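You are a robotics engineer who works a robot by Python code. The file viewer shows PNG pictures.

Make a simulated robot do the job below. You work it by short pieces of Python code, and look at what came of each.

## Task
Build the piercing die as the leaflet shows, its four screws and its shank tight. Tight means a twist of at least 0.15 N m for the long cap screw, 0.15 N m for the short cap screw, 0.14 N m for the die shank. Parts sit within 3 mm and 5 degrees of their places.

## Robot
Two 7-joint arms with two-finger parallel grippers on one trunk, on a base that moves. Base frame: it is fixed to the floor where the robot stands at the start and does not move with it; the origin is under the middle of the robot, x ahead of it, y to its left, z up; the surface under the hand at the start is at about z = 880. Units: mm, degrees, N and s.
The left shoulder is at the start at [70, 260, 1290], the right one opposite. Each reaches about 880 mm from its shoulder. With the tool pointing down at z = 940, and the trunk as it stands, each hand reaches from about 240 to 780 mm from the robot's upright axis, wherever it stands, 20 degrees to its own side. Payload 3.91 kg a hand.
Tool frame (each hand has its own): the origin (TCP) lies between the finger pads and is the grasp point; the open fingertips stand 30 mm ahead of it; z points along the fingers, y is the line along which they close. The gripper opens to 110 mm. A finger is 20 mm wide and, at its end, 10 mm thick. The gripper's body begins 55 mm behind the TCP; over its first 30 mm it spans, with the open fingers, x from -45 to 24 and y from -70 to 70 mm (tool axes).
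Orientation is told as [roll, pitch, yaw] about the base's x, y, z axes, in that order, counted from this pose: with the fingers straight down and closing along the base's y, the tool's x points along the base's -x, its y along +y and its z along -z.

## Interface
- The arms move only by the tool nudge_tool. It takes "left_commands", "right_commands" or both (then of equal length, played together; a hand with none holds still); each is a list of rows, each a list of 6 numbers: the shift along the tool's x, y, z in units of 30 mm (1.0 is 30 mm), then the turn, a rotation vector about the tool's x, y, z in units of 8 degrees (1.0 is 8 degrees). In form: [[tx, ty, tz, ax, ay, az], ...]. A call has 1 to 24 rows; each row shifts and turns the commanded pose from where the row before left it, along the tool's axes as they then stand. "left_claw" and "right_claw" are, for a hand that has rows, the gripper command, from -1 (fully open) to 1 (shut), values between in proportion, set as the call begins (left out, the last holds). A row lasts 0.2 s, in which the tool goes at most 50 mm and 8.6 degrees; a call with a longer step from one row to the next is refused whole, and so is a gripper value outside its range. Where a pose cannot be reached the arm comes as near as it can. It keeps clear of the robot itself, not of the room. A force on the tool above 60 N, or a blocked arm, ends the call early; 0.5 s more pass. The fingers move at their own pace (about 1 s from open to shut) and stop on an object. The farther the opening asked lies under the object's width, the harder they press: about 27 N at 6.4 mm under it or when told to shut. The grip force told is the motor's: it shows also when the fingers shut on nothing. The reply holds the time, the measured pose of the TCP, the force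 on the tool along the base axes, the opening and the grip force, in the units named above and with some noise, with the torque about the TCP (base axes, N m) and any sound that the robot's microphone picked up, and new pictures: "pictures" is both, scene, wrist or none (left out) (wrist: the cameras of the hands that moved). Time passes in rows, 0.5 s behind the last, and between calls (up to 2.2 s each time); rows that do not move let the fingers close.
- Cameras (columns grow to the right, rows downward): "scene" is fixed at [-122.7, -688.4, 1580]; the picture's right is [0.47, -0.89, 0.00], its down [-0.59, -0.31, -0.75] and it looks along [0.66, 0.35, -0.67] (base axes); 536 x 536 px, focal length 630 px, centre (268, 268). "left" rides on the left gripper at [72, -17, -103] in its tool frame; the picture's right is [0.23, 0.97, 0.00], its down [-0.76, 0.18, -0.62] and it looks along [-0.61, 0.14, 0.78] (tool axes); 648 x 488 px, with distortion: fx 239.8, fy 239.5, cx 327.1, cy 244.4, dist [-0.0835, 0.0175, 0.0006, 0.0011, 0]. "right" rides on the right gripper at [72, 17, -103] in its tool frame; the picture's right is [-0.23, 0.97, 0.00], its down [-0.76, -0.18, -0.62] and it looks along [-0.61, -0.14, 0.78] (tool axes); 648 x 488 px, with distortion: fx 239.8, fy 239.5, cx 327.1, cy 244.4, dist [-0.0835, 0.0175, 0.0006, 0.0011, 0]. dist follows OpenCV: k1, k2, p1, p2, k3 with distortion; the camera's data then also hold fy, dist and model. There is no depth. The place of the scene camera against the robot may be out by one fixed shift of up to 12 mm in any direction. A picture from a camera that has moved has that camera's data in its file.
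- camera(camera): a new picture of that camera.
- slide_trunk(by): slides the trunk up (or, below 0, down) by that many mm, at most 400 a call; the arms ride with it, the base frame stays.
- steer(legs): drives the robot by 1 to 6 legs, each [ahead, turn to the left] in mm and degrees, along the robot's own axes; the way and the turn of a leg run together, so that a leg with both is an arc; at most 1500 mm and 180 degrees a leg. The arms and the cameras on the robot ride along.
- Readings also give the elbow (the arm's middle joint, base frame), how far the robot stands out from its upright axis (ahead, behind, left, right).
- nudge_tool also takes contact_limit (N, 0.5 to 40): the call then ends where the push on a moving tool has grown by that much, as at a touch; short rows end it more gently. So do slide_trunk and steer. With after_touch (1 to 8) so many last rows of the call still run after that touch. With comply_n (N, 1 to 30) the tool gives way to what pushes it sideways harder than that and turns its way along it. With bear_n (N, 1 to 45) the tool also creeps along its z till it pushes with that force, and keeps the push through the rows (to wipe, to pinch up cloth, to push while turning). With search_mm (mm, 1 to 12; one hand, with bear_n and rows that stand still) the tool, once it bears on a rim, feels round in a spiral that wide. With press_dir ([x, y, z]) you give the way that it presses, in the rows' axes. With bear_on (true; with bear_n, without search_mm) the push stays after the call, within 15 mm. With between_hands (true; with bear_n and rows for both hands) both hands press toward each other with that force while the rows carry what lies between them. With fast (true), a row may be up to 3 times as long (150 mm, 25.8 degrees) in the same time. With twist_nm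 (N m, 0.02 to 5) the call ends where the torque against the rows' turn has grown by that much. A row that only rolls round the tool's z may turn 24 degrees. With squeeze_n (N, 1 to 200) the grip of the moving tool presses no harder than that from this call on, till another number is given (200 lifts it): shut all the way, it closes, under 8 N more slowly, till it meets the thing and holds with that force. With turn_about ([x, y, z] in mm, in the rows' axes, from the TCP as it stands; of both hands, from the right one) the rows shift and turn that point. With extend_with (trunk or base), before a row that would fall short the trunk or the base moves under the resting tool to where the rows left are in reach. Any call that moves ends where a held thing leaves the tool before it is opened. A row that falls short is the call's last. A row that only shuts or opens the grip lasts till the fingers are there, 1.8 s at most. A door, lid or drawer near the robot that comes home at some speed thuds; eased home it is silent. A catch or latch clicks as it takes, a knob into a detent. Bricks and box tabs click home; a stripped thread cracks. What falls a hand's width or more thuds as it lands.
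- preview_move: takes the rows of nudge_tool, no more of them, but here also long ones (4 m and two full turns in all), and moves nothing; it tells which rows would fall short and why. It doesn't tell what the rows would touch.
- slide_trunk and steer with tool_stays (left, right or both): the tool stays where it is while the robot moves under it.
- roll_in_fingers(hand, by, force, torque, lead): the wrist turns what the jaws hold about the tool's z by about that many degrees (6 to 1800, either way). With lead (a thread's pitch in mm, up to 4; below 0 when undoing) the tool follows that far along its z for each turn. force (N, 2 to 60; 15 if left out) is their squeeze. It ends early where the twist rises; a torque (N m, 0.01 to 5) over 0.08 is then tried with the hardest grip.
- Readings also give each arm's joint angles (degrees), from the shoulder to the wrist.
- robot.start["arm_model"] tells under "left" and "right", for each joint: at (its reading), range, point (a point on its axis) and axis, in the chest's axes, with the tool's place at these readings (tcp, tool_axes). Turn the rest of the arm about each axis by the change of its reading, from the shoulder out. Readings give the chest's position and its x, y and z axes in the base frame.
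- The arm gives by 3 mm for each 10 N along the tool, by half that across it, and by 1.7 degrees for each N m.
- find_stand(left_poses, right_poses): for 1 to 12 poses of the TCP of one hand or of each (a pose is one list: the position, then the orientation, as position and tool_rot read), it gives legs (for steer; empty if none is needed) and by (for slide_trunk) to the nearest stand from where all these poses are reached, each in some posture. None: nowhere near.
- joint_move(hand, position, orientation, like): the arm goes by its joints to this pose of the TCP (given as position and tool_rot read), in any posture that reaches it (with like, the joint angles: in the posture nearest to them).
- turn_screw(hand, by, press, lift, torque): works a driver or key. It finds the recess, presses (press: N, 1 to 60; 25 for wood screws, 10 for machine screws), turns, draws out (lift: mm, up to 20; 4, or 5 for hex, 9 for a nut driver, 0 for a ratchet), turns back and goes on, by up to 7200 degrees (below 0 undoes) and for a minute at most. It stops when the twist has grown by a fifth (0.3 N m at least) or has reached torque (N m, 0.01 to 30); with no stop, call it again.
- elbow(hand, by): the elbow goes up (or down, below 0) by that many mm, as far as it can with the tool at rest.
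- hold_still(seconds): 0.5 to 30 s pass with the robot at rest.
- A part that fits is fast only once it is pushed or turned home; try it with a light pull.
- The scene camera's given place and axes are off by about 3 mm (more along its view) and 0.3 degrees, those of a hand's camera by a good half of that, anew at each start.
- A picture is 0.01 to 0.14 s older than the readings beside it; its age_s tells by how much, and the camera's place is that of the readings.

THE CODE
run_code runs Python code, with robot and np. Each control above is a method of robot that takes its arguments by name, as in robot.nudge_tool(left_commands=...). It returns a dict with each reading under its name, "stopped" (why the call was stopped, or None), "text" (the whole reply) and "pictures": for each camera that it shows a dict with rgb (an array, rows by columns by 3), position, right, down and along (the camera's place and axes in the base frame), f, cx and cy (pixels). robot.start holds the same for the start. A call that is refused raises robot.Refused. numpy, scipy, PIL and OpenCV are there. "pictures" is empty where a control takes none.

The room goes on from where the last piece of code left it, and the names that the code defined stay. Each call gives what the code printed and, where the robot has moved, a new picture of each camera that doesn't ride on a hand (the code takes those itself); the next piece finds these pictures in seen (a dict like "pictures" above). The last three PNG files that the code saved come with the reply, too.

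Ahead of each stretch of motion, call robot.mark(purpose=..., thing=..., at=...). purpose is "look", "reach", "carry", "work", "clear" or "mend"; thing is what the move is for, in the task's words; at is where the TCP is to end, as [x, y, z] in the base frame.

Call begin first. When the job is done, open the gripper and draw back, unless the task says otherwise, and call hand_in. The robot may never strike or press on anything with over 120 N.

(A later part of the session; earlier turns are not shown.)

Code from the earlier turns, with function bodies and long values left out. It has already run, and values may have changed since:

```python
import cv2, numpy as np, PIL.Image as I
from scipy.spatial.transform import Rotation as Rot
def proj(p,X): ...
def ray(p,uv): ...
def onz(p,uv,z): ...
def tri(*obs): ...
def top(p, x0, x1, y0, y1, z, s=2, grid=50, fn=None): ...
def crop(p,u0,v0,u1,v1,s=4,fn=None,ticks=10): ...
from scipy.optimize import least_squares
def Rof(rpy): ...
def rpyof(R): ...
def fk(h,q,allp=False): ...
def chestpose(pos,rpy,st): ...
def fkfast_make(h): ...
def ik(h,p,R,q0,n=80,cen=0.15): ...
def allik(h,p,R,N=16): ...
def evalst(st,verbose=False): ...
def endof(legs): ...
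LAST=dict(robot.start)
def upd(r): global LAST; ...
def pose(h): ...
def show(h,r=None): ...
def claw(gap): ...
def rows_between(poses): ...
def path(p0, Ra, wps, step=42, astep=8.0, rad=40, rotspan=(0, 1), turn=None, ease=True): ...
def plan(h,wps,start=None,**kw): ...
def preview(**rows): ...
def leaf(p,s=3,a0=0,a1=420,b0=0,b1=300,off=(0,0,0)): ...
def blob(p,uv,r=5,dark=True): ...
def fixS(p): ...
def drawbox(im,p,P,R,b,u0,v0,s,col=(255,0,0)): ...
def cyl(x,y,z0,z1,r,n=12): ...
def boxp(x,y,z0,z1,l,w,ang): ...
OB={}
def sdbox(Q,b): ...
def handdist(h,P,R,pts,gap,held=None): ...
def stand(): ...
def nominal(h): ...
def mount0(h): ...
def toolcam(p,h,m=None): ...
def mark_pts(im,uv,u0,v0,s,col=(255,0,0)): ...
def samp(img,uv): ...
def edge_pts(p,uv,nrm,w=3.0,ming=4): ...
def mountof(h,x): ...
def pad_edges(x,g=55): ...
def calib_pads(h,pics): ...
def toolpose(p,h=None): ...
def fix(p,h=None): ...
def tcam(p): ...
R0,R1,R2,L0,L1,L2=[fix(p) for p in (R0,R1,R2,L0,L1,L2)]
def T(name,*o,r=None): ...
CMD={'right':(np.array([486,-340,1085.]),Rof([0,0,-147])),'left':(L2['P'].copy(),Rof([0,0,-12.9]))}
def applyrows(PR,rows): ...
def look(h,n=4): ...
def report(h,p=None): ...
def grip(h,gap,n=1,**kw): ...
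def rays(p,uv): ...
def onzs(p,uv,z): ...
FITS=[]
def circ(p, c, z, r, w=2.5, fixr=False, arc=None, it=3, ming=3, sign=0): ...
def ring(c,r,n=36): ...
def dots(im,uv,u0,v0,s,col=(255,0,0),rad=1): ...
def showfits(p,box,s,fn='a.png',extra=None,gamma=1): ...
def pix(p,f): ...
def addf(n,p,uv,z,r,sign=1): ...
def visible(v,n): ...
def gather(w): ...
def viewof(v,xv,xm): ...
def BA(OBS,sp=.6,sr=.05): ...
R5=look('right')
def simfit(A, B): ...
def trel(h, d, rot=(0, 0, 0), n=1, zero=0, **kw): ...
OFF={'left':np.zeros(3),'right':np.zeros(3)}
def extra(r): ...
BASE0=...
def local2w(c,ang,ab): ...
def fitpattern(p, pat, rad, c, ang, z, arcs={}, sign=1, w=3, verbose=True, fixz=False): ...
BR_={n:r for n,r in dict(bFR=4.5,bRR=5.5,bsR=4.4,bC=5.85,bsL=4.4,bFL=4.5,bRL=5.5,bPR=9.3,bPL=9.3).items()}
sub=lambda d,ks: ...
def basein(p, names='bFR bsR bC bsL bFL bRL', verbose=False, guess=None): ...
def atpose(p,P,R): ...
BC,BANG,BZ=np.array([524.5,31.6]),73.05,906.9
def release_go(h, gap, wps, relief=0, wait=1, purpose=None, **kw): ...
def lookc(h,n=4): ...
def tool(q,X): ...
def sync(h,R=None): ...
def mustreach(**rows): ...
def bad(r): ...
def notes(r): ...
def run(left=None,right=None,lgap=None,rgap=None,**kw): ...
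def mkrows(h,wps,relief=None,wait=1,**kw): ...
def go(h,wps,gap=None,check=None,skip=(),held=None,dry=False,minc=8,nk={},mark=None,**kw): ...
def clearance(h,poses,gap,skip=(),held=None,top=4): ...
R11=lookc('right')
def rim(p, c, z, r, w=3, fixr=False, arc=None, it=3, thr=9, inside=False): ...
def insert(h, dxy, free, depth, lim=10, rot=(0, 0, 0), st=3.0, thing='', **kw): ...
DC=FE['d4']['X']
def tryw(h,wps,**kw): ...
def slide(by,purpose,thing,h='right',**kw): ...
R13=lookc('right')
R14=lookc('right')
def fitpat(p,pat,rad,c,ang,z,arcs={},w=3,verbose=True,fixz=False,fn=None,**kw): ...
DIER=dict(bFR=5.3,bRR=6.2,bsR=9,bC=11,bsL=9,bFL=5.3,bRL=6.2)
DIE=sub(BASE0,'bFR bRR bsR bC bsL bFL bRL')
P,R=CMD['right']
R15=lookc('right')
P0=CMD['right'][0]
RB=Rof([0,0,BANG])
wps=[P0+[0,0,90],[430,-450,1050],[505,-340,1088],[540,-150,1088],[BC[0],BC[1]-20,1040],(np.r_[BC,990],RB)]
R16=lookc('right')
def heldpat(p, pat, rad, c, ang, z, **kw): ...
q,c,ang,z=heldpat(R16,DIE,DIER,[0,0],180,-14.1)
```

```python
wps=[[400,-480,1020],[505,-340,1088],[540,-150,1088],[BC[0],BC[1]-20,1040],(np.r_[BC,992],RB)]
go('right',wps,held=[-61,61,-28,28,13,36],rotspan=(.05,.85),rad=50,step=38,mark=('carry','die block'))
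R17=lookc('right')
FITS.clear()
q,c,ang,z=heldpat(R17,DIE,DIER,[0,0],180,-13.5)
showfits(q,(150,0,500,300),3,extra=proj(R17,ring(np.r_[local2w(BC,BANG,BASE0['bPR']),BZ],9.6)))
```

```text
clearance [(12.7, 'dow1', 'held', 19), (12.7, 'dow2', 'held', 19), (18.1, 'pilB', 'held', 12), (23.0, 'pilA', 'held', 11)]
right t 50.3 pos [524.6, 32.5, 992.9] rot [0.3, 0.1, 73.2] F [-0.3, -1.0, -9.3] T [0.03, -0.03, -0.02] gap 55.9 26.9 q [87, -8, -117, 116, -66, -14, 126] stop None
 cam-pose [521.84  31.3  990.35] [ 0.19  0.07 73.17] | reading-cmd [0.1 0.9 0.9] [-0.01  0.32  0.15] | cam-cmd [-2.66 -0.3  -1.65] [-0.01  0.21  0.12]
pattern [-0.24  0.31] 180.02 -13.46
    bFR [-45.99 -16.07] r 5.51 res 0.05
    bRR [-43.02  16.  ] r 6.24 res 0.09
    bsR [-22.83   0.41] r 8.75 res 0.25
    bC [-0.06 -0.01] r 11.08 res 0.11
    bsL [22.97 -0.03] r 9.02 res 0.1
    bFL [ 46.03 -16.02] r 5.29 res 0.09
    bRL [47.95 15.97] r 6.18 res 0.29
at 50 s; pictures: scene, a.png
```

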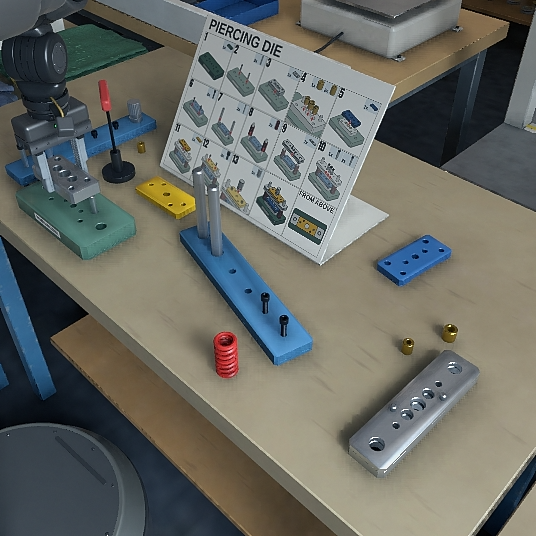

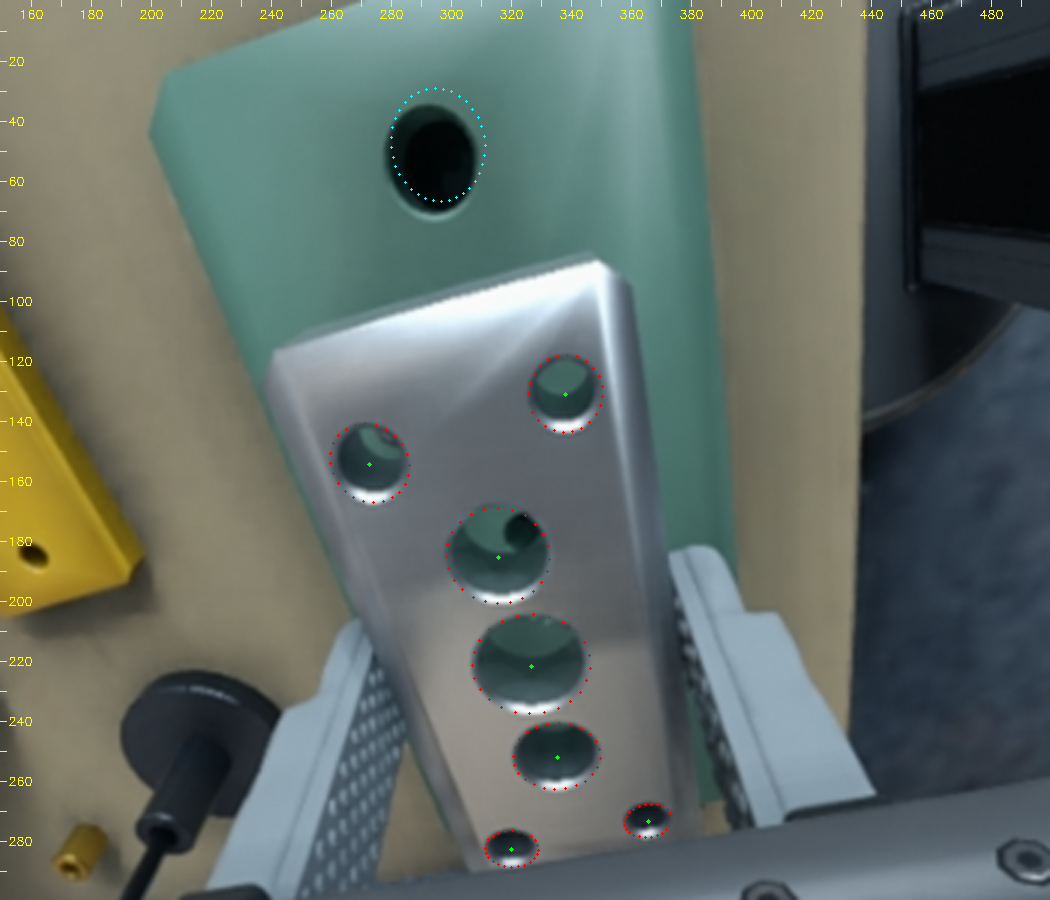

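```python
def linefit(p,A,B,w=5,n=40,ming=4):
    A=np.array(A,float);B=np.array(B,float)
    X=A+(B-A)*np.linspace(0,1,n)[:,None]; uv=proj(p,X); d=proj(p,X+(B-A)*.001)-uv; d/=np.linalg.norm(d,axis=1)[:,None]
    e,ok,g=edge_pts(p,uv,d[:,::-1]*[1,-1],w,ming); return onzs(p,e[ok],A[2])[:,:2],e[ok]
def tolocal(c,ang,Q):
    a=np.radians(ang); d=np.array(Q)[...,:2]-c[:2]; return np.stack([d@[np.cos(a),np.sin(a)],d@[np.sin(a),-np.cos(a)]],-1)
def edgeloc(p,c,ang,z,a0,a1,b,w=5):
    Q,e=linefit(p,np.r_[local2w(c,ang,[a0,b]),z],np.r_[local2w(c,ang,[a1,b]),z],w)
    L=tolocal(c,ang,Q); s=least_squares(lambda x:x[0]+x[1]*(L[:,0]-(a0+a1)/2)-L[:,1],[np.median(L[:,1]),0],loss='cauchy',f_scale=.1)
    print('edge b=%.2f slope %.2f deg res %.2f n %d'%(s.x[0],np.degrees(s.x[1]),np.median(abs(s.fun)),len(L))); return e
FITS.clear()
f=rim(R17,onz(R17,(293.5,53),BZ),BZ,9.9,w=2);print(f,tolocal(BC,BANG,f),tool(R17,f))
for n in BASE0: print(n,proj(R17,np.r_[local2w(BC,BANG,BASE0[n]),BZ]))
top(R17,440,620,-90,90,BZ,5,grid=10,fn='b.png')
e1=edgeloc(R17,BC,BANG,BZ,-95,-45,51);e2=edgeloc(R17,BC,BANG,BZ,-90,-10,-51)
showfits(R17,(190,0,420,200),5,extra=np.vstack([e1,e2]))
# same edges in the earlier picture with the whole pattern in view
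c5,a5,z5=fitpat(R5,sub(BASE0,'bFR bsR bC bsL bFL bRL'),BR_,[523.9,32.8],73,906.6)
edgeloc(R5,c5,a5,z5,-90,60,51);edgeloc(R5,c5,a5,z5,-90,60,-51);
```

```text
[502.64 -47.42 906.9    9.42   0.13  60.  ] [-81.96   2.12] [81.84 -2.29 83.72]
bFR [333.9  106.73]
bRR [290.69 122.69]
bsR [319.37 145.04]
bC [326.37 173.59]
bsL [332.49 198.67]
bFL [355.26 217.34]
bRL [321.31 225.89]
bPR [295.44  48.18]
bPL [345.38 251.81]
edge b=51.35 slope -1.62 deg res 0.70 n 34
edge b=-53.07 slope -0.22 deg res 0.09 n 40
pattern [523.64  32.59] 73.24 906.47
    bFR [-46.26 -16.05] r 4.52 res 0.08
    bsR [-22.9    0.03] r 4.4 res 0.01
    bC [0.09 0.01] r 5.87 res 0.07
    bsL [23.19  0.06] r 4.4 res 0.06
    bFL [ 46.03 -16.2 ] r 4.64 res 0.12
    bRL [47.79 16.08] r 5.45 res 0.16
edge b=54.18 slope -0.61 deg res 0.04 n 31
edge b=-54.62 slope 0.37 deg res 0.04 n 40
at 50 s; pictures: b.png, a.png
```

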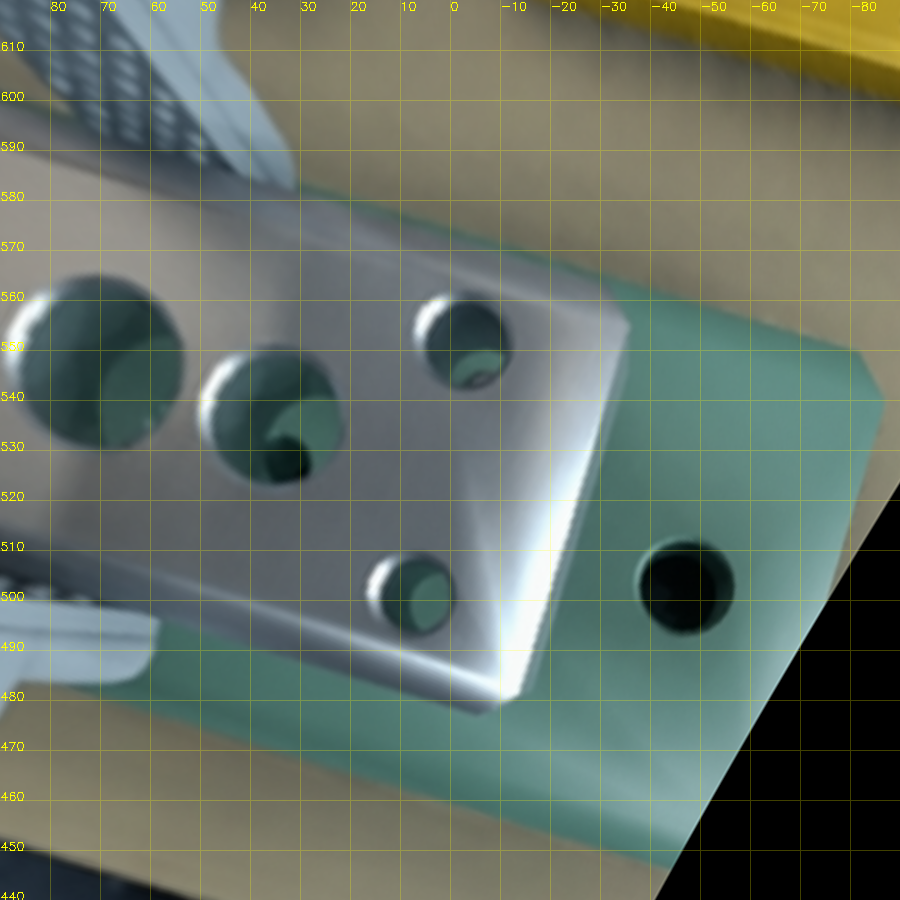

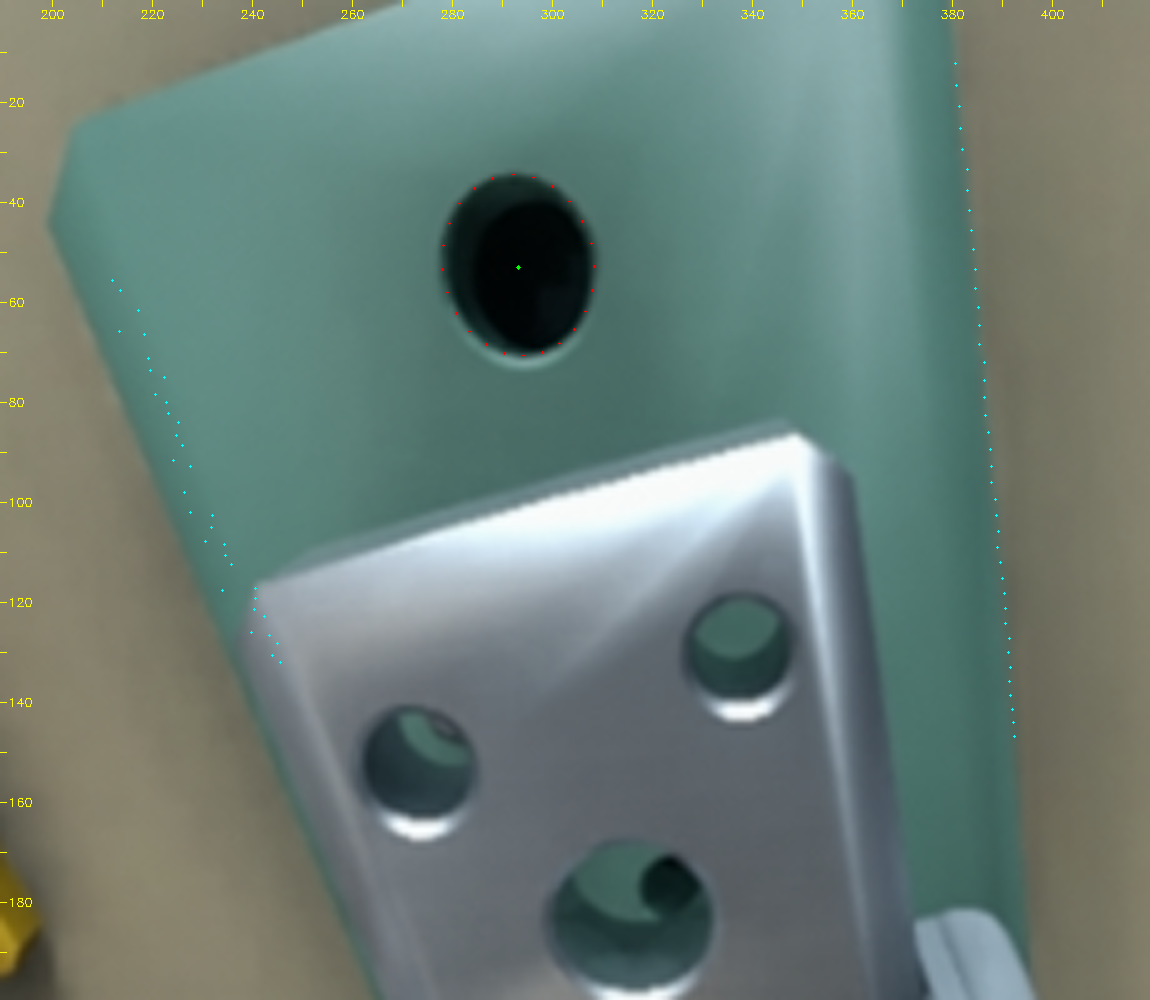

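```python
edgeloc(R5,c5,a5,z5,-90,60,55);edgeloc(R5,c5,a5,z5,-90,60,-55);
edgeloc(R17,BC,BANG,BZ,-95,-45,57,3);edgeloc(R17,BC,BANG,BZ,-90,-10,-53,3);
FITS.clear()
f=rim(R17,onz(R17,(293.5,53.5),BZ),BZ,9.9,w=1.5,thr=5);print(f,tolocal(BC,BANG,f))
f1=circ(R17,onz(R17,(293.5,53),BZ),BZ,9.5,w=2,sign=1,arc=(0,115));print(f1,tolocal(BC,BANG,f1))
f2=circ(R17,onz(R17,(324,177),BZ),BZ,5.85,w=2,sign=1,fixr=True,arc=(-50,50));f3=circ(R17,onz(R17,(324,177),BZ),BZ,5.85,w=2,sign=1,fixr=True,arc=(50,50));print(f2,tolocal(BC,BANG,f2),f3,tolocal(BC,BANG,f3))
showfits(R17,(290,160,350,200),16)
for p in (R11,R13):
    FITS.clear(); cc,aa,zz=fitpat(p,sub(BASE0,'bPL bsR bFR'+(' bC bsL bFL' if p is R13 else '')),BR_,BC-[1.5,2.5] if p is R11 else BC,BANG,BZ,w=4)
    edgeloc(p,cc,aa,zz,0,90,55,3)
```

```text
edge b=55.12 slope 0.05 deg res 0.06 n 40
edge b=-54.90 slope 0.04 deg res 0.06 n 40
edge b=57.16 slope 0.03 deg res 0.08 n 40
edge b=-53.09 slope -0.24 deg res 0.08 n 40
[502.6  -47.43 906.9    9.4    0.1   60.  ] [-81.98   2.09]
[502.66 -47.38 906.9    9.43   0.06  50.  ] [-81.92   2.13]
[529.23  32.91 906.9    5.85   0.15  50.  ] [2.63 4.14] [527.32  33.81 906.9    5.85   0.08  50.  ] [2.93 2.06]
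pattern [524.09  29.67] 73.42 908.72
    bPL [84.    0.02] r 9.42 res 0.15
    bsR [-22.9   -0.07] r 4.24 res 0.06
    bFR [-46.11 -15.95] r 4.43 res 0.12
edge b=55.31 slope -0.02 deg res 0.03 n 40
pattern [523.94  29.89] 73.21 908.17
    bPL [84.  0.] r 9.14 res 0.1
    bsR [-23.02  -0.07] r 4.16 res 0.0
    bFR [-46.2  -15.97] r 4.27 res 0.11
    bC [ 0.15 -0.08] r 5.68 res 0.1
    bsL [23.17 -0.  ] r 4.24 res 0.1
    bFL [ 45.8  -15.85] r 4.2 res 0.11
edge b=55.23 slope -0.15 deg res 0.03 n 40
at 50 s; pictures: a.png
```

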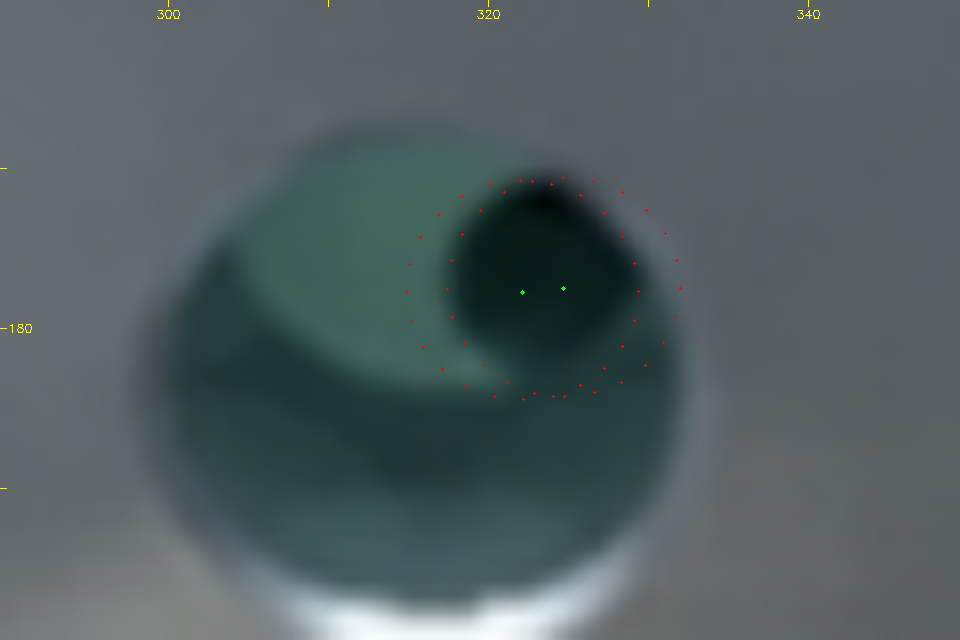

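```python
tgt=local2w(BC,BANG,[2.4,2.05]); cur=R17['P']+R17['R']@[-.24,-.31,34]
d=CMD['right'][1].T@np.r_[tgt-cur[:2],0];print(d)
r=insert('right',d[:2],7,47,lim=13,thing='die block')
R18=lookc('right')
FITS.clear()
q,c,ang,z=heldpat(R18,DIE,DIER,[0,0],180,-13.5)
showfits(q,(150,0,500,300),3)
```

```text
[-2.21 -1.89  0.  ]
right t 54.1 pos [526.1, 33.9, 941.8] rot [0.0, 0.1, 73.1] F [0.6, 0.6, 3.1] T [-0.15, -0.22, 0.04] gap 55.9 26.6 q [81, -8, -121, 109, -64, -18, 120] stop None
went down 49.7 cmd-based 48.6
 cam-pose [525.63  33.58 942.01] [-0.07  0.01 73.17] | reading-cmd [-0.85  0.73  3.8 ] [-0.1   0.03  0.05] | cam-cmd [-1.32  0.42  4.01] [-0.03 -0.06  0.12]
pattern [-0.18  0.29] 179.94 -13.33
    bFR [-46.03 -15.97] r 5.5 res 0.08
    bRR [-43.09  15.92] r 6.2 res 0.09
    bsR [-22.57   0.1 ] r 8.66 res 0.19
    bC [0.11 0.15] r 10.89 res 0.19
    bsL [23.01 -0.05] r 9.0 res 0.07
    bFL [ 46.02 -16.03] r 5.23 res 0.11
    bRL [47.79 15.95] r 6.3 res 0.24
at 54 s; pictures: scene, a.png
```

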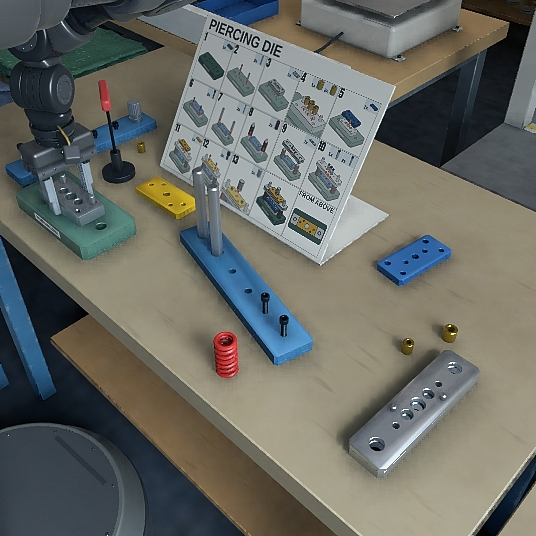

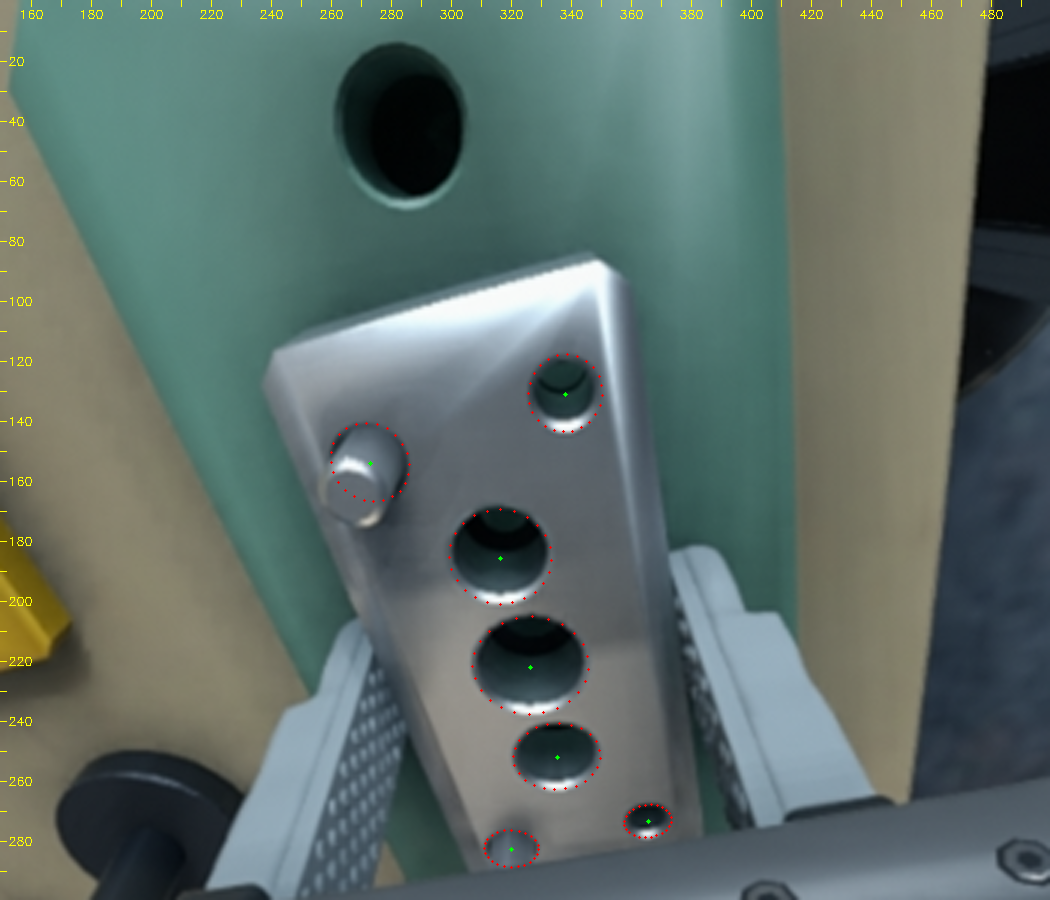

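```python
for zz in (-33.3,-35.3):
    print(zz); edgeloc(q,c,ang,zz,-95,-30,55,4);edgeloc(q,c,ang,zz,-90,-10,-55,4)
    f=rim(q,local2w(c,ang,[-84,0]),zz,9.5,w=3);print(f,tolocal(c,ang,f))
f=circ(q,onz(q,(268.5,164.5),1),1,4,w=2);print(tolocal(c,ang,f),[ (zz,tolocal(c,ang,onz(q,pix(q,f),zz))) for zz in (-1,1,3)])
T('buS',(R0,(253.2,168.8)),(R1,(223.7,137)),(R2,(504,196)),r=None)
T('buB',(R0,(241.7,199.3)),(R1,(222.8,175)),(R2,(558.3,173.7)),r=None)
T('bu3',(L1,(337.3,133)),(R17,(174,288)),(R0,(583,220)),r=None)
L3=look('left');crop(L3,200,0,500,260,4,'a.png');crop(R17,155,260,200,300,12,'b.png');crop(R2,480,150,580,215,9,'c.png')
```

```text
-33.3
edge b=54.28 slope -0.01 deg res 0.03 n 40
edge b=-54.98 slope -0.13 deg res 0.05 n 40
[ 83.81   0.12 -33.3   10.03   0.04  60.  ] [-84.    -0.07]
-35.3
edge b=55.35 slope -0.02 deg res 0.03 n 40
edge b=-55.56 slope -0.11 deg res 0.05 n 40
[ 83.99   0.36 -35.3   10.18   0.04  60.  ] [-84.17   0.17]
[-42.38  15.61] [(-1, array([-41.78,  16.27])), (1, array([-42.38,  15.61])), (3, array([-42.98,  14.96]))]
buS [ 502.34 -589.33  897.84] [1.24, 2.23, 1.08]
buB [ 554.59 -636.63  896.38] [1.5, 2.41, 1.08]
bu3 [765.5   65.88 896.1 ] [0.96, 0.64, 1.39]
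at 54 s; pictures: a.png, b.png, c.png
```

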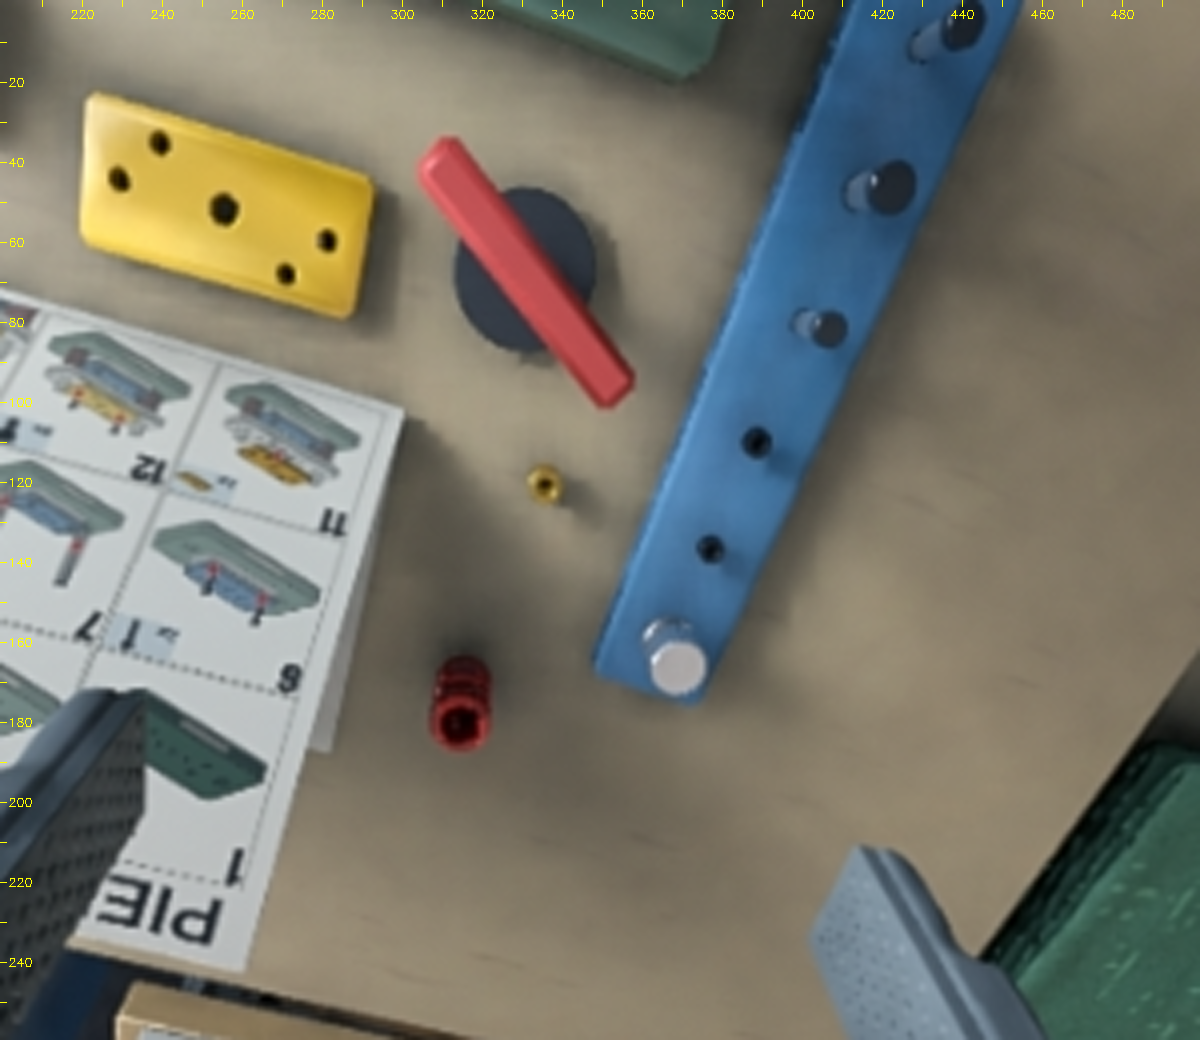

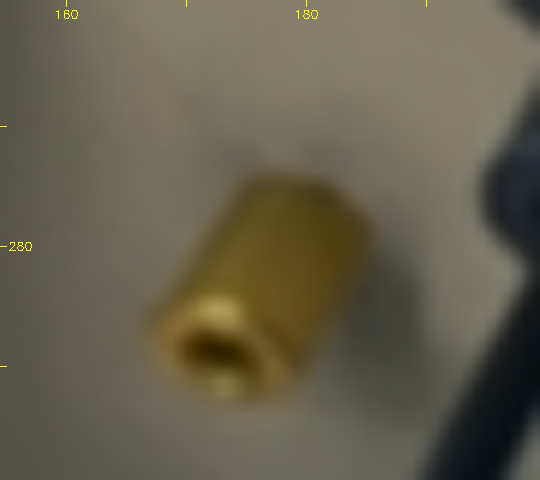

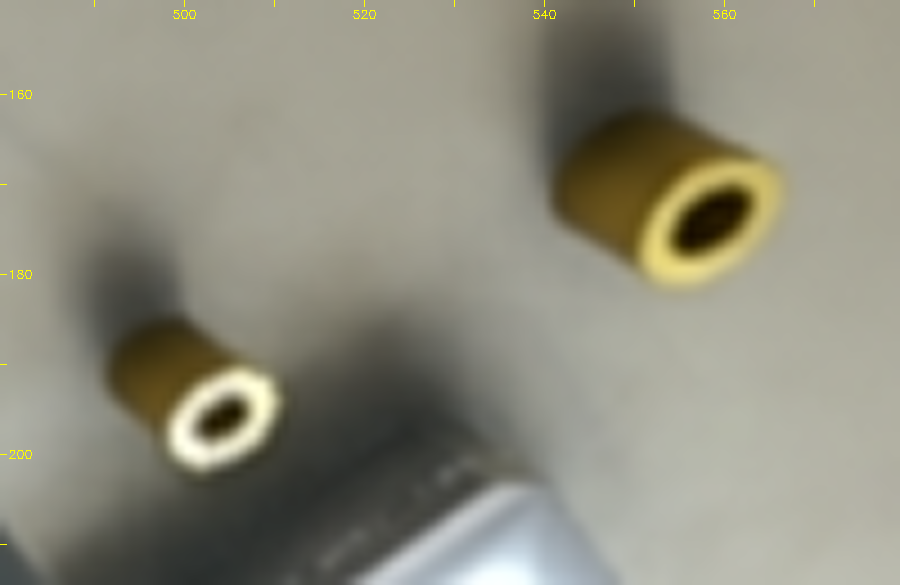

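```python
def handdist(h,P,R,pts,gap,held=None):
    Q=(pts-P)@R; g=gap/2; sy=17 if h=='right' else -17; yb=max(63,g+20)
    ds={'body':sdbox(Q,[-26,26,-yb,yb,-112,-55]),'box':sdbox(Q,[-46,-20,-20,20,-140,-55]),'cam':np.linalg.norm(Q-[80,sy*1.1,-113],axis=1)-25,
        'wrist':np.maximum(np.hypot(Q[:,0],Q[:,1])-40,np.maximum(Q[:,2]+105,-300-Q[:,2])),
        'joint':np.maximum(np.hypot(Q[:,0],Q[:,1])-62,np.maximum(Q[:,2]+155,-310-Q[:,2]))}
    Qa=Q.copy();Qa[:,1]=np.abs(Qa[:,1])
    ds['root']=sdbox(Qa,[-14,14,g-2,g+20,-55,-43]);ds['fing']=sdbox(Qa,[-11,11,g,g+15,-45,5]);ds['tip']=sdbox(Qa,[-10,10,g,g+10,0,30])
    if held is not None: ds['held']=sdbox(Q,held)
    k=min(ds,key=lambda k:ds[k].min()); return ds[k].min(),k
def go2(L,Rr,dry=False,mark=None,minc=8):
    rows={};gaps={}
    for h,a in (('left',L),('right',Rr)):
        a=dict(a); wps=a.pop('wps'); gap=a.pop('gap',None); skip=a.pop('skip',()); held=a.pop('held',None); delay=a.pop('delay',0); chk=a.pop('check',None)
        r,ps=mkrows(h,wps,**a); rows[h]=[[0.]*6]*delay+r; gaps[h[0]+'gap']=gap
        print(h,len(rows[h]),end=' '); c=clearance(h,ps,chk or gap or LAST[h+'_finger_gap'],skip,held)
        if c<minc and not dry: raise RuntimeError('NOT MOVED: clearance')
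    mustreach(**rows)
    if dry: print('ok'); return
    robot.mark(purpose=mark[0],thing=mark[1],at=[round(float(v),1) for v in (L if mark[2]=='left' else Rr)['wps'][-1][0]])
    r=run(**rows,**gaps)
    if bad(r):
        for h in rows: sync(h,pose(h)[1])
        raise RuntimeError('ENDED EARLY')
    for h in rows: CMD[h]=applyrows(CMD[h],rows[h])
    return r
print('spring2',tri((L1,(312,204)),(L3,(314.5,179.5))),'shank',tri((L1,(377.5,188)),(L3,(368.5,166))))
B3=np.array([766.,66.5]);BB=np.array([555,-636.]);BS=np.array([502.8,-588.8])
OB['rackL']=boxp(710,168,878,897,310,56,-19)
for yaw in range(-240,-150,10): print(yaw,[(n,round(handdist('left',np.r_[B3,z],Rof([0,0,yaw]),OB[n],28)[0])) for n,z in (('key',920),('key',960),('key',1000),('leaflet',920),('rackL',920),('shank',920))])
print(CMD['left'][0],L3['P'],pose('left')[0])
```

```text
spring2 (array([868.65,  23.45, 948.66]), [0.38, 0.38]) shank (array([839.51, 130.46, 948.31]), [0.85, 0.85])
-240 [('key', 14), ('key', 6), ('key', 6), ('leaflet', 10), ('rackL', 25), ('shank', 31)]
-230 [('key', 13), ('key', 13), ('key', 13), ('leaflet', 23), ('rackL', 24), ('shank', 31)]
-220 [('key', 5), ('key', 5), ('key', 5), ('leaflet', 35), ('rackL', 24), ('shank', 31)]
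-210 [('key', 6), ('key', 6), ('key', 6), ('leaflet', 26), ('rackL', 24), ('shank', 31)]
-200 [('key', 8), ('key', 8), ('key', 8), ('leaflet', 19), ('rackL', 26), ('shank', 30)]
-190 [('key', 8), ('key', 8), ('key', 8), ('leaflet', 18), ('rackL', 25), ('shank', 32)]
-180 [('key', 7), ('key', 7), ('key', 7), ('leaflet', 21), ('rackL', 24), ('shank', 36)]
-170 [('key', 4), ('key', 4), ('key', 4), ('leaflet', 22), ('rackL', 24), ('shank', 42)]
-160 [('key', 9), ('key', 9), ('key', 9), ('leaflet', 20), ('rackL', 25), ('shank', 48)]
[ 744.66   47.71 1306.1 ] [ 744.02   47.3  1305.79] [ 744.1   47.7 1307. ]
at 54 s; pictures: none, as the robot has not moved
```

```python
OB['spring2']=cyl(866,23,878,946,17);OB['shank']=cyl(836,130,895,946,13)
def lean(R,a): return R@Rot.from_euler('y',a,degrees=True).as_matrix()
RL3=lean(Rof([0,0,-198]),-10)
G3=np.r_[B3,889]-RL3[:,2]*29.5
clearance('left',[(G3-RL3[:,2]*195,RL3),(G3-RL3[:,2]*100,RL3),(G3,RL3)],28)
OFF['left']=np.zeros(3); CMD['left']=(np.array([744.3,47.5,1306.3]),Rof([0,0,-12.9]))
P0=CMD['right'][0]
Lm=dict(wps=[(G3-RL3[:,2]*195+[0,0,110],RL3)],turn=-185.1,gap=28)
RBB=Rof([0,0,120])
Rm=dict(wps=[P0+[0,0,80],[545,-160,1085],[540,-330,1085],(np.r_[BB,1080],RBB)],relief=3.5,gap=66,skip=['dow1','dow2'],rad=60,rotspan=(.15,.95))
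go2(Lm,Rm,dry=True)
```

```text
clearance [(12.6, 'leaflet', 'body', 2), (22.9, 'shank', 'body', 2), (24.9, 'rackL', 'fing', 2), (31.4, 'key', 'joint', 2)]
left 26 clearance [(114.8, 'leaflet', 'tip', 26), (159.1, 'key', 'tip', 26), (247.0, 'shank', 'tip', 26), (247.7, 'spring2', 'tip', 26)]
right 22 clearance [(25.2, 'pilB', 'tip', 7), (34.4, 'pilA', 'tip', 9), (42.9, 'key', 'body', 2), (101.9, 'leaflet', 'tip', 14)]
ok
at 54 s; pictures: scene
```

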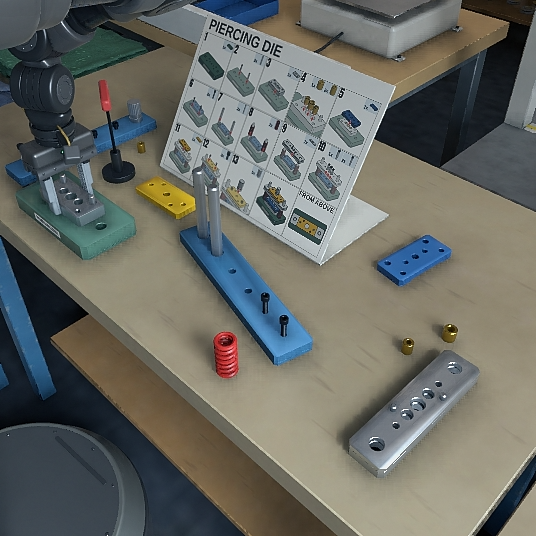

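```python
OB['holder']=boxp(404.4,-634,878,900,222,56,-18.3)
best=[]
for yaw in range(-235,-195,5):
    for ln in (6,8,10):
        R=lean(Rof([0,0,yaw]),-ln); G=np.r_[B3,889]-R[:,2]*29.5
        best.append((round(min(handdist('left',G-R[:,2]*t,R,OB[n],28)[0] for t in (0,20,40,60,80,100,130) for n in ('key','leaflet','rackL','shank'))),yaw,ln))
print(sorted(best)[-6:])
for yaw in (73,90,110): print(yaw,handdist('right',np.r_[BB,919],Rof([0,0,yaw]),OB['holder'],32),handdist('right',np.r_[BS,919],Rof([0,0,yaw]),OB['holder'],28))
_,yl,ln=sorted(best)[-1]
RL3=lean(Rof([0,0,yl]),-ln); G3=np.r_[B3,889]-RL3[:,2]*29.5
Lm=dict(wps=[(G3-RL3[:,2]*195+[0,0,110],RL3)],turn=yl+12.9,gap=28,astep=8.4)
RBB=Rof([0,0,90])
Rm=dict(wps=[P0+[0,0,80],[545,-160,1085],[540,-330,1085],(np.r_[BB,1075],RBB)],relief=3.5,gap=66,skip=['dow1','dow2'],rad=60,rotspan=(.15,.95))
go2(Lm,Rm,mark=('reach','die bushes','right'))
```

```text
[(17, -215, 8), (18, -225, 6), (19, -220, 6), (19, -220, 10), (20, -215, 6), (22, -220, 8)]
73 (np.float64(9.649330552366274), 'tip') (np.float64(35.32697556193661), 'tip')
90 (np.float64(10.421983214661282), 'tip') (np.float64(28.804330702970375), 'tip')
110 (np.float64(10.369678384270287), 'tip') (np.float64(23.205799705435638), 'tip')
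left 27 clearance [(125.6, 'leaflet', 'tip', 24), (153.7, 'key', 'tip', 27), (249.5, 'spring2', 'tip', 27), (251.7, 'shank', 'tip', 27)]
right 22 clearance [(24.5, 'pilB', 'tip', 7), (34.0, 'pilA', 'tip', 9), (42.9, 'key', 'body', 2), (101.4, 'leaflet', 'tip', 14)]
left t 60.6 pos [791.8, 45.6, 1222.1] rot [0.0, -8.0, 140.0] F [0.2, 0.4, 0.0] T [-0.02, 0.01, -0.01] gap 27.9 0.0 q [119, -5, -133, 72, -61, 47, -42] stop None
right t 60.6 pos [555.2, -635.8, 1075.0] rot [0.0, 0.1, 90.2] F [0.9, 0.0, -0.3] T [0.01, -0.03, -0.02] gap 65.9 0.0 q [102, 60, -128, 61, -68, 18, -11] stop None
at 61 s; pictures: scene
```

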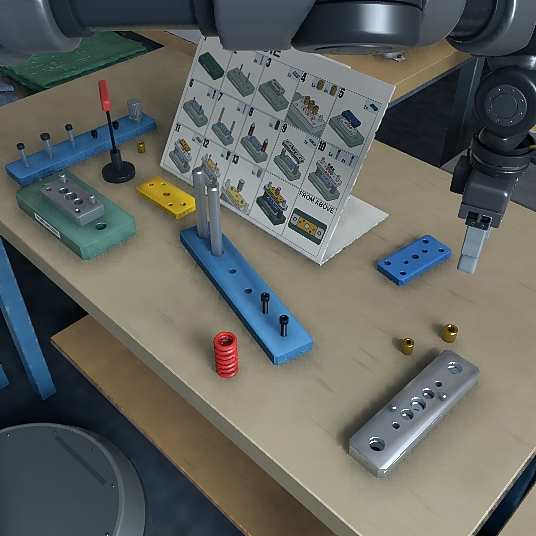

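```python
Ra=lookc('right');La=lookc('left')
slide(-110,'reach','die bushes')
R19=lookc('right');L4=lookc('left')
crop(R19,150,0,500,300,3,'a.png');crop(L4,150,0,500,300,3,'b.png')
```

```text
cam-pose [ 553.77 -636.38 1075.64] [ 0.01  0.2  90.06] | reading-cmd [0.2 0.2 0. ] [-0.1 -0.   0.2] | cam-cmd [-1.23 -0.38  0.64] [-0.2   0.01  0.06]
 cam-pose [ 792.26   46.13 1222.66] [  0.05  -7.81 140.11] | reading-cmd [ 1.87 -0.82  0.78] [ 0.  0. -0.] | cam-cmd [ 2.33 -0.29  1.35] [-0.16 -0.12  0.12]
right t 62.5 pos [553.1, -636.2, 966.4] rot [0.0, 0.1, 90.2] F [0.3, 0.1, -0.3] T [0.02, 0.01, 0.02] gap 65.9 0.1 q [101, 60, -127, 60, -68, 18, -11] stop None
left t 62.5 pos [790.0, 46.8, 1113.0] rot [0.0, -7.8, 139.9] F [-0.7, -0.8, 0.9] T [-0.01, 0.0, 0.0] gap 27.9 0.2 q [118, -5, -131, 72, -62, 46, -43] stop None
chest 1388.0 -> 1279.9
 cam-pose [ 552.91 -636.31  966.41] [-0.03  0.16 90.01] | reading-cmd [-1.9 -0.2  1.4] [-0.1 -0.   0.2] | cam-cmd [-2.09 -0.31  1.41] [-0.16 -0.03  0.01]
 cam-pose [ 792.23   44.94 1111.75] [  0.    -7.88 140.13] | reading-cmd [0.07 0.38 1.68] [-0.13 -0.15 -0.1 ] | cam-cmd [ 2.29 -1.47  0.43] [-0.08 -0.09  0.13]
at 63 s; pictures: scene, a.png, b.png
```

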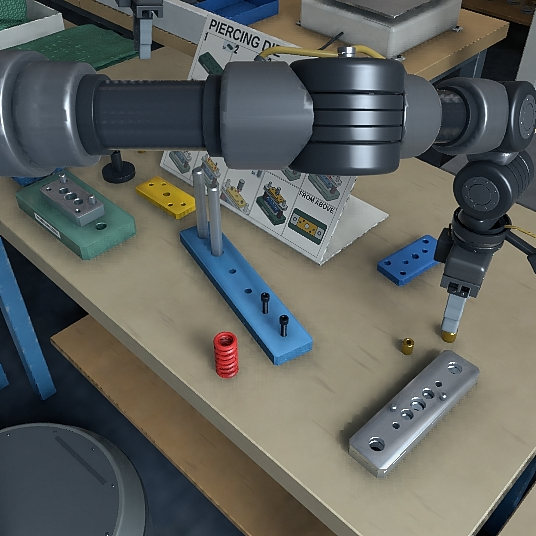

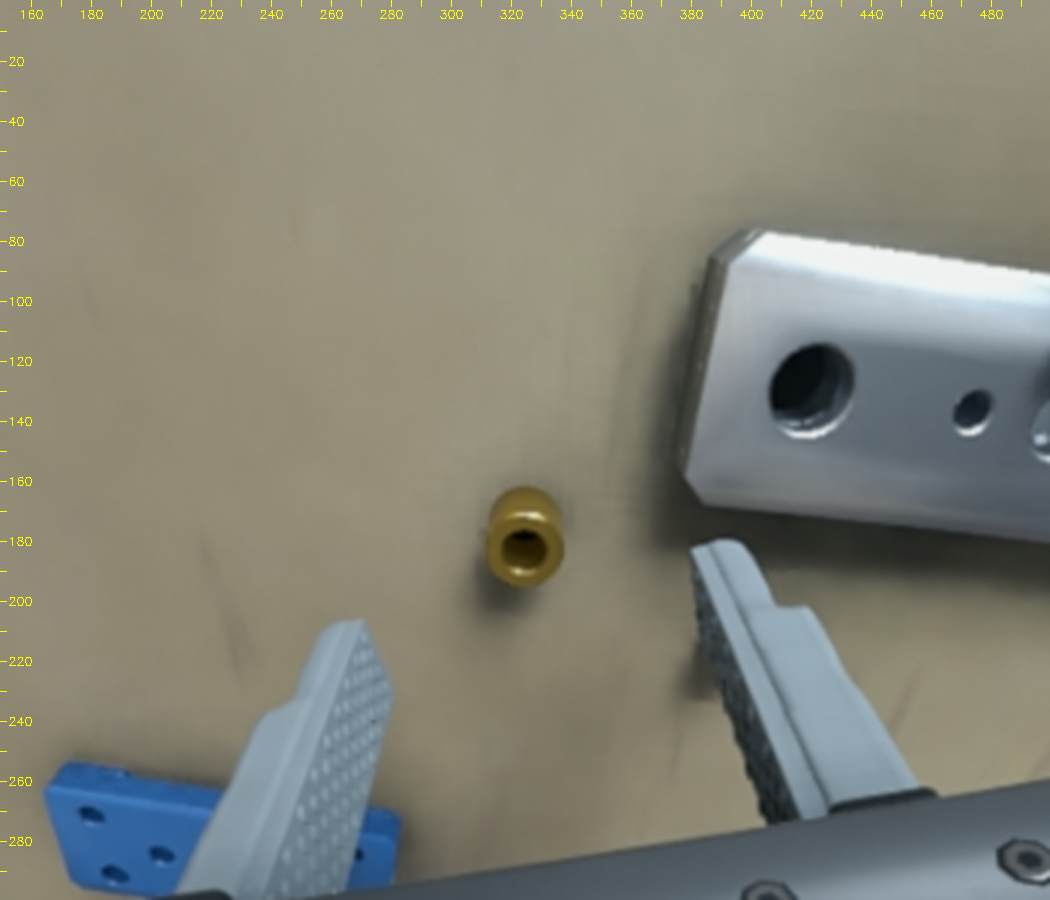

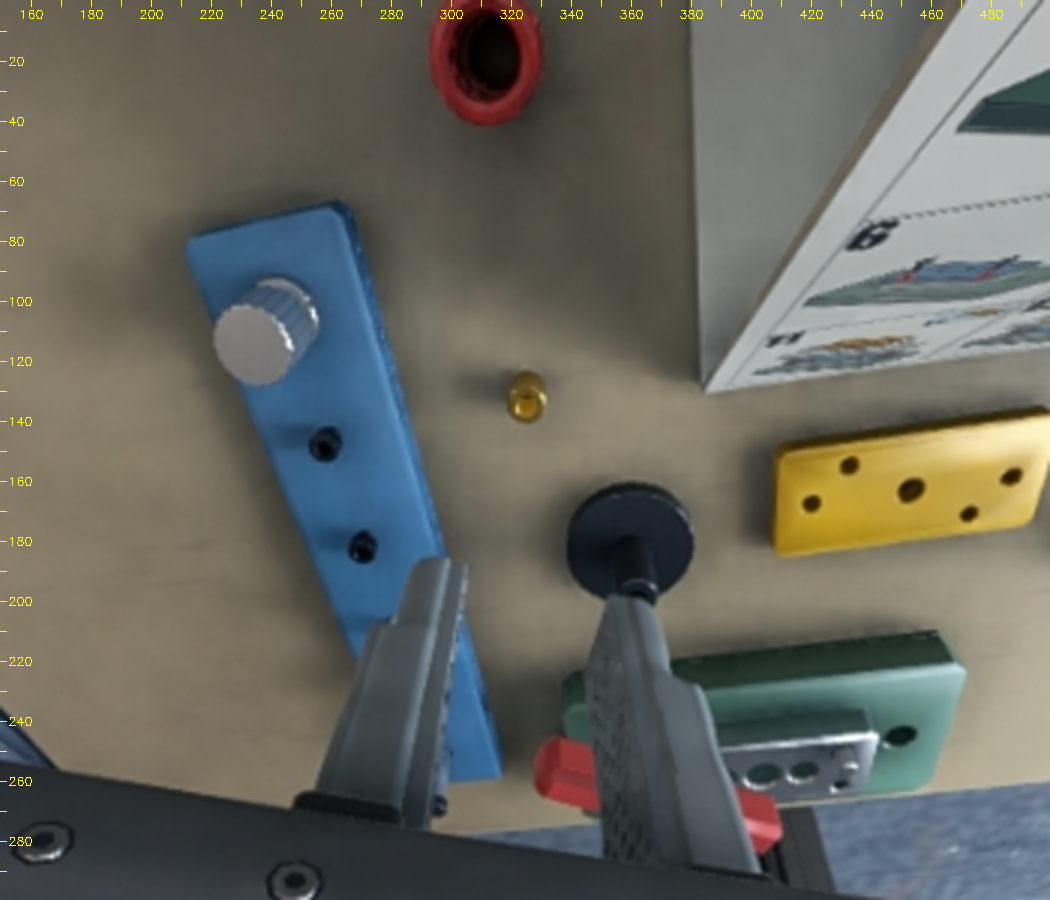

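```python
def resync(h,*pics):
    # average the readings' offset into the tracked command
    d=np.mean([pose(h)[0]-CMD[h][0]]+[fix(p)['P']-CMD[h][0] for p in pics],0)
    return d
OFF['right']=np.array([-1.0,-0.2,0.8]);OFF['left']=np.array([1.5,-0.5,1.0])
R19=atpose(R19,CMD['right'][0]+OFF['right'],R19['R']);L4=atpose(L4,CMD['left'][0]+OFF['left'],L4['R'])
FITS.clear()
fb=rim(R19,onz(R19,(324.5,182.5),897.5),897.5,10,w=2,arc=(180,100));print(fb,tool(R19,fb))
fh=rim(R19,[484,-660.5],900,10,w=4);print('h7',fh)
f3=rim(L4,onz(L4,(325,134),897.5),897.5,8,w=2,arc=(180,100));print(f3,tool(L4,f3))
showfits(R19,(290,150,360,210),10)
print(tri((L4,pix(L4,f3)),(L1,(337.3,133))))
tR=fb[:3]-OFF['right']+[0,0,21.5]
G3=np.r_[f3[:2],889.5]-RL3[:,2]*29.5-OFF['left']
go2(dict(wps=[(G3-RL3[:,2]*40,RL3)],step=32),dict(wps=[(tR,RBB)],gap=32,step=20),mark=('reach','die bushes','right'))
R20=lookc('right');L5=lookc('left')
crop(R20,250,130,400,290,5,'b.png');crop(L5,250,130,400,290,5,'c.png')
```

```text
[ 556.1  -635.32  897.5     9.88    0.08   50.  ] [-1.03 -2.08 68.3 ]
h7 [ 485.56 -658.86  900.      9.96    0.1    60.  ]
[766.97  67.57 897.5    8.15   0.12  50.  ] [ -3.06  -0.87 217.26]
(array([766.58,  66.69, 897.04]), [1.0, 1.0])
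left 7 clearance [(23.0, 'key', 'box', 7), (25.3, 'leaflet', 'cam', 4), (40.3, 'rackL', 'tip', 7), (51.3, 'shank', 'fing', 7)]
right 4 clearance [(12.0, 'holder', 'tip', 2), (159.0, 'rackR', 'wrist', 1), (173.3, 'leaflet', 'joint', 4), (174.6, 'scrA', 'joint', 1)]
left t 64.4 pos [774.5, 60.3, 957.8] rot [0.0, -7.9, 140.2] F [0.1, 0.2, -1.2] T [-0.02, -0.01, 0.01] gap 27.9 0.0 q [100, -1, -127, 74, -62, 26, -41] stop None
right t 64.4 pos [555.4, -636.0, 919.2] rot [0.0, 0.1, 90.2] F [-0.8, -0.2, -0.1] T [0.0, -0.01, -0.01] gap 31.6 0.1 q [91, 59, -120, 56, -66, 16, -12] stop None
 cam-pose [ 554.65 -636.83  919.12] [ 0.11  0.11 90.01] | reading-cmd [-1.7  -0.88  1.  ] [-0.1 -0.   0.2] | cam-cmd [-2.45 -1.72  0.92] [-0.11  0.11  0.01]
 cam-pose [774.4   60.44 957.05] [  0.05  -7.94 140.12] | reading-cmd [ 1.62 -1.55  0.48] [-0.06 -0.08  0.2 ] | cam-cmd [ 1.52 -1.41 -0.27] [-0.08 -0.02  0.13]
at 64 s; pictures: scene, a.png, b.png, c.png
```

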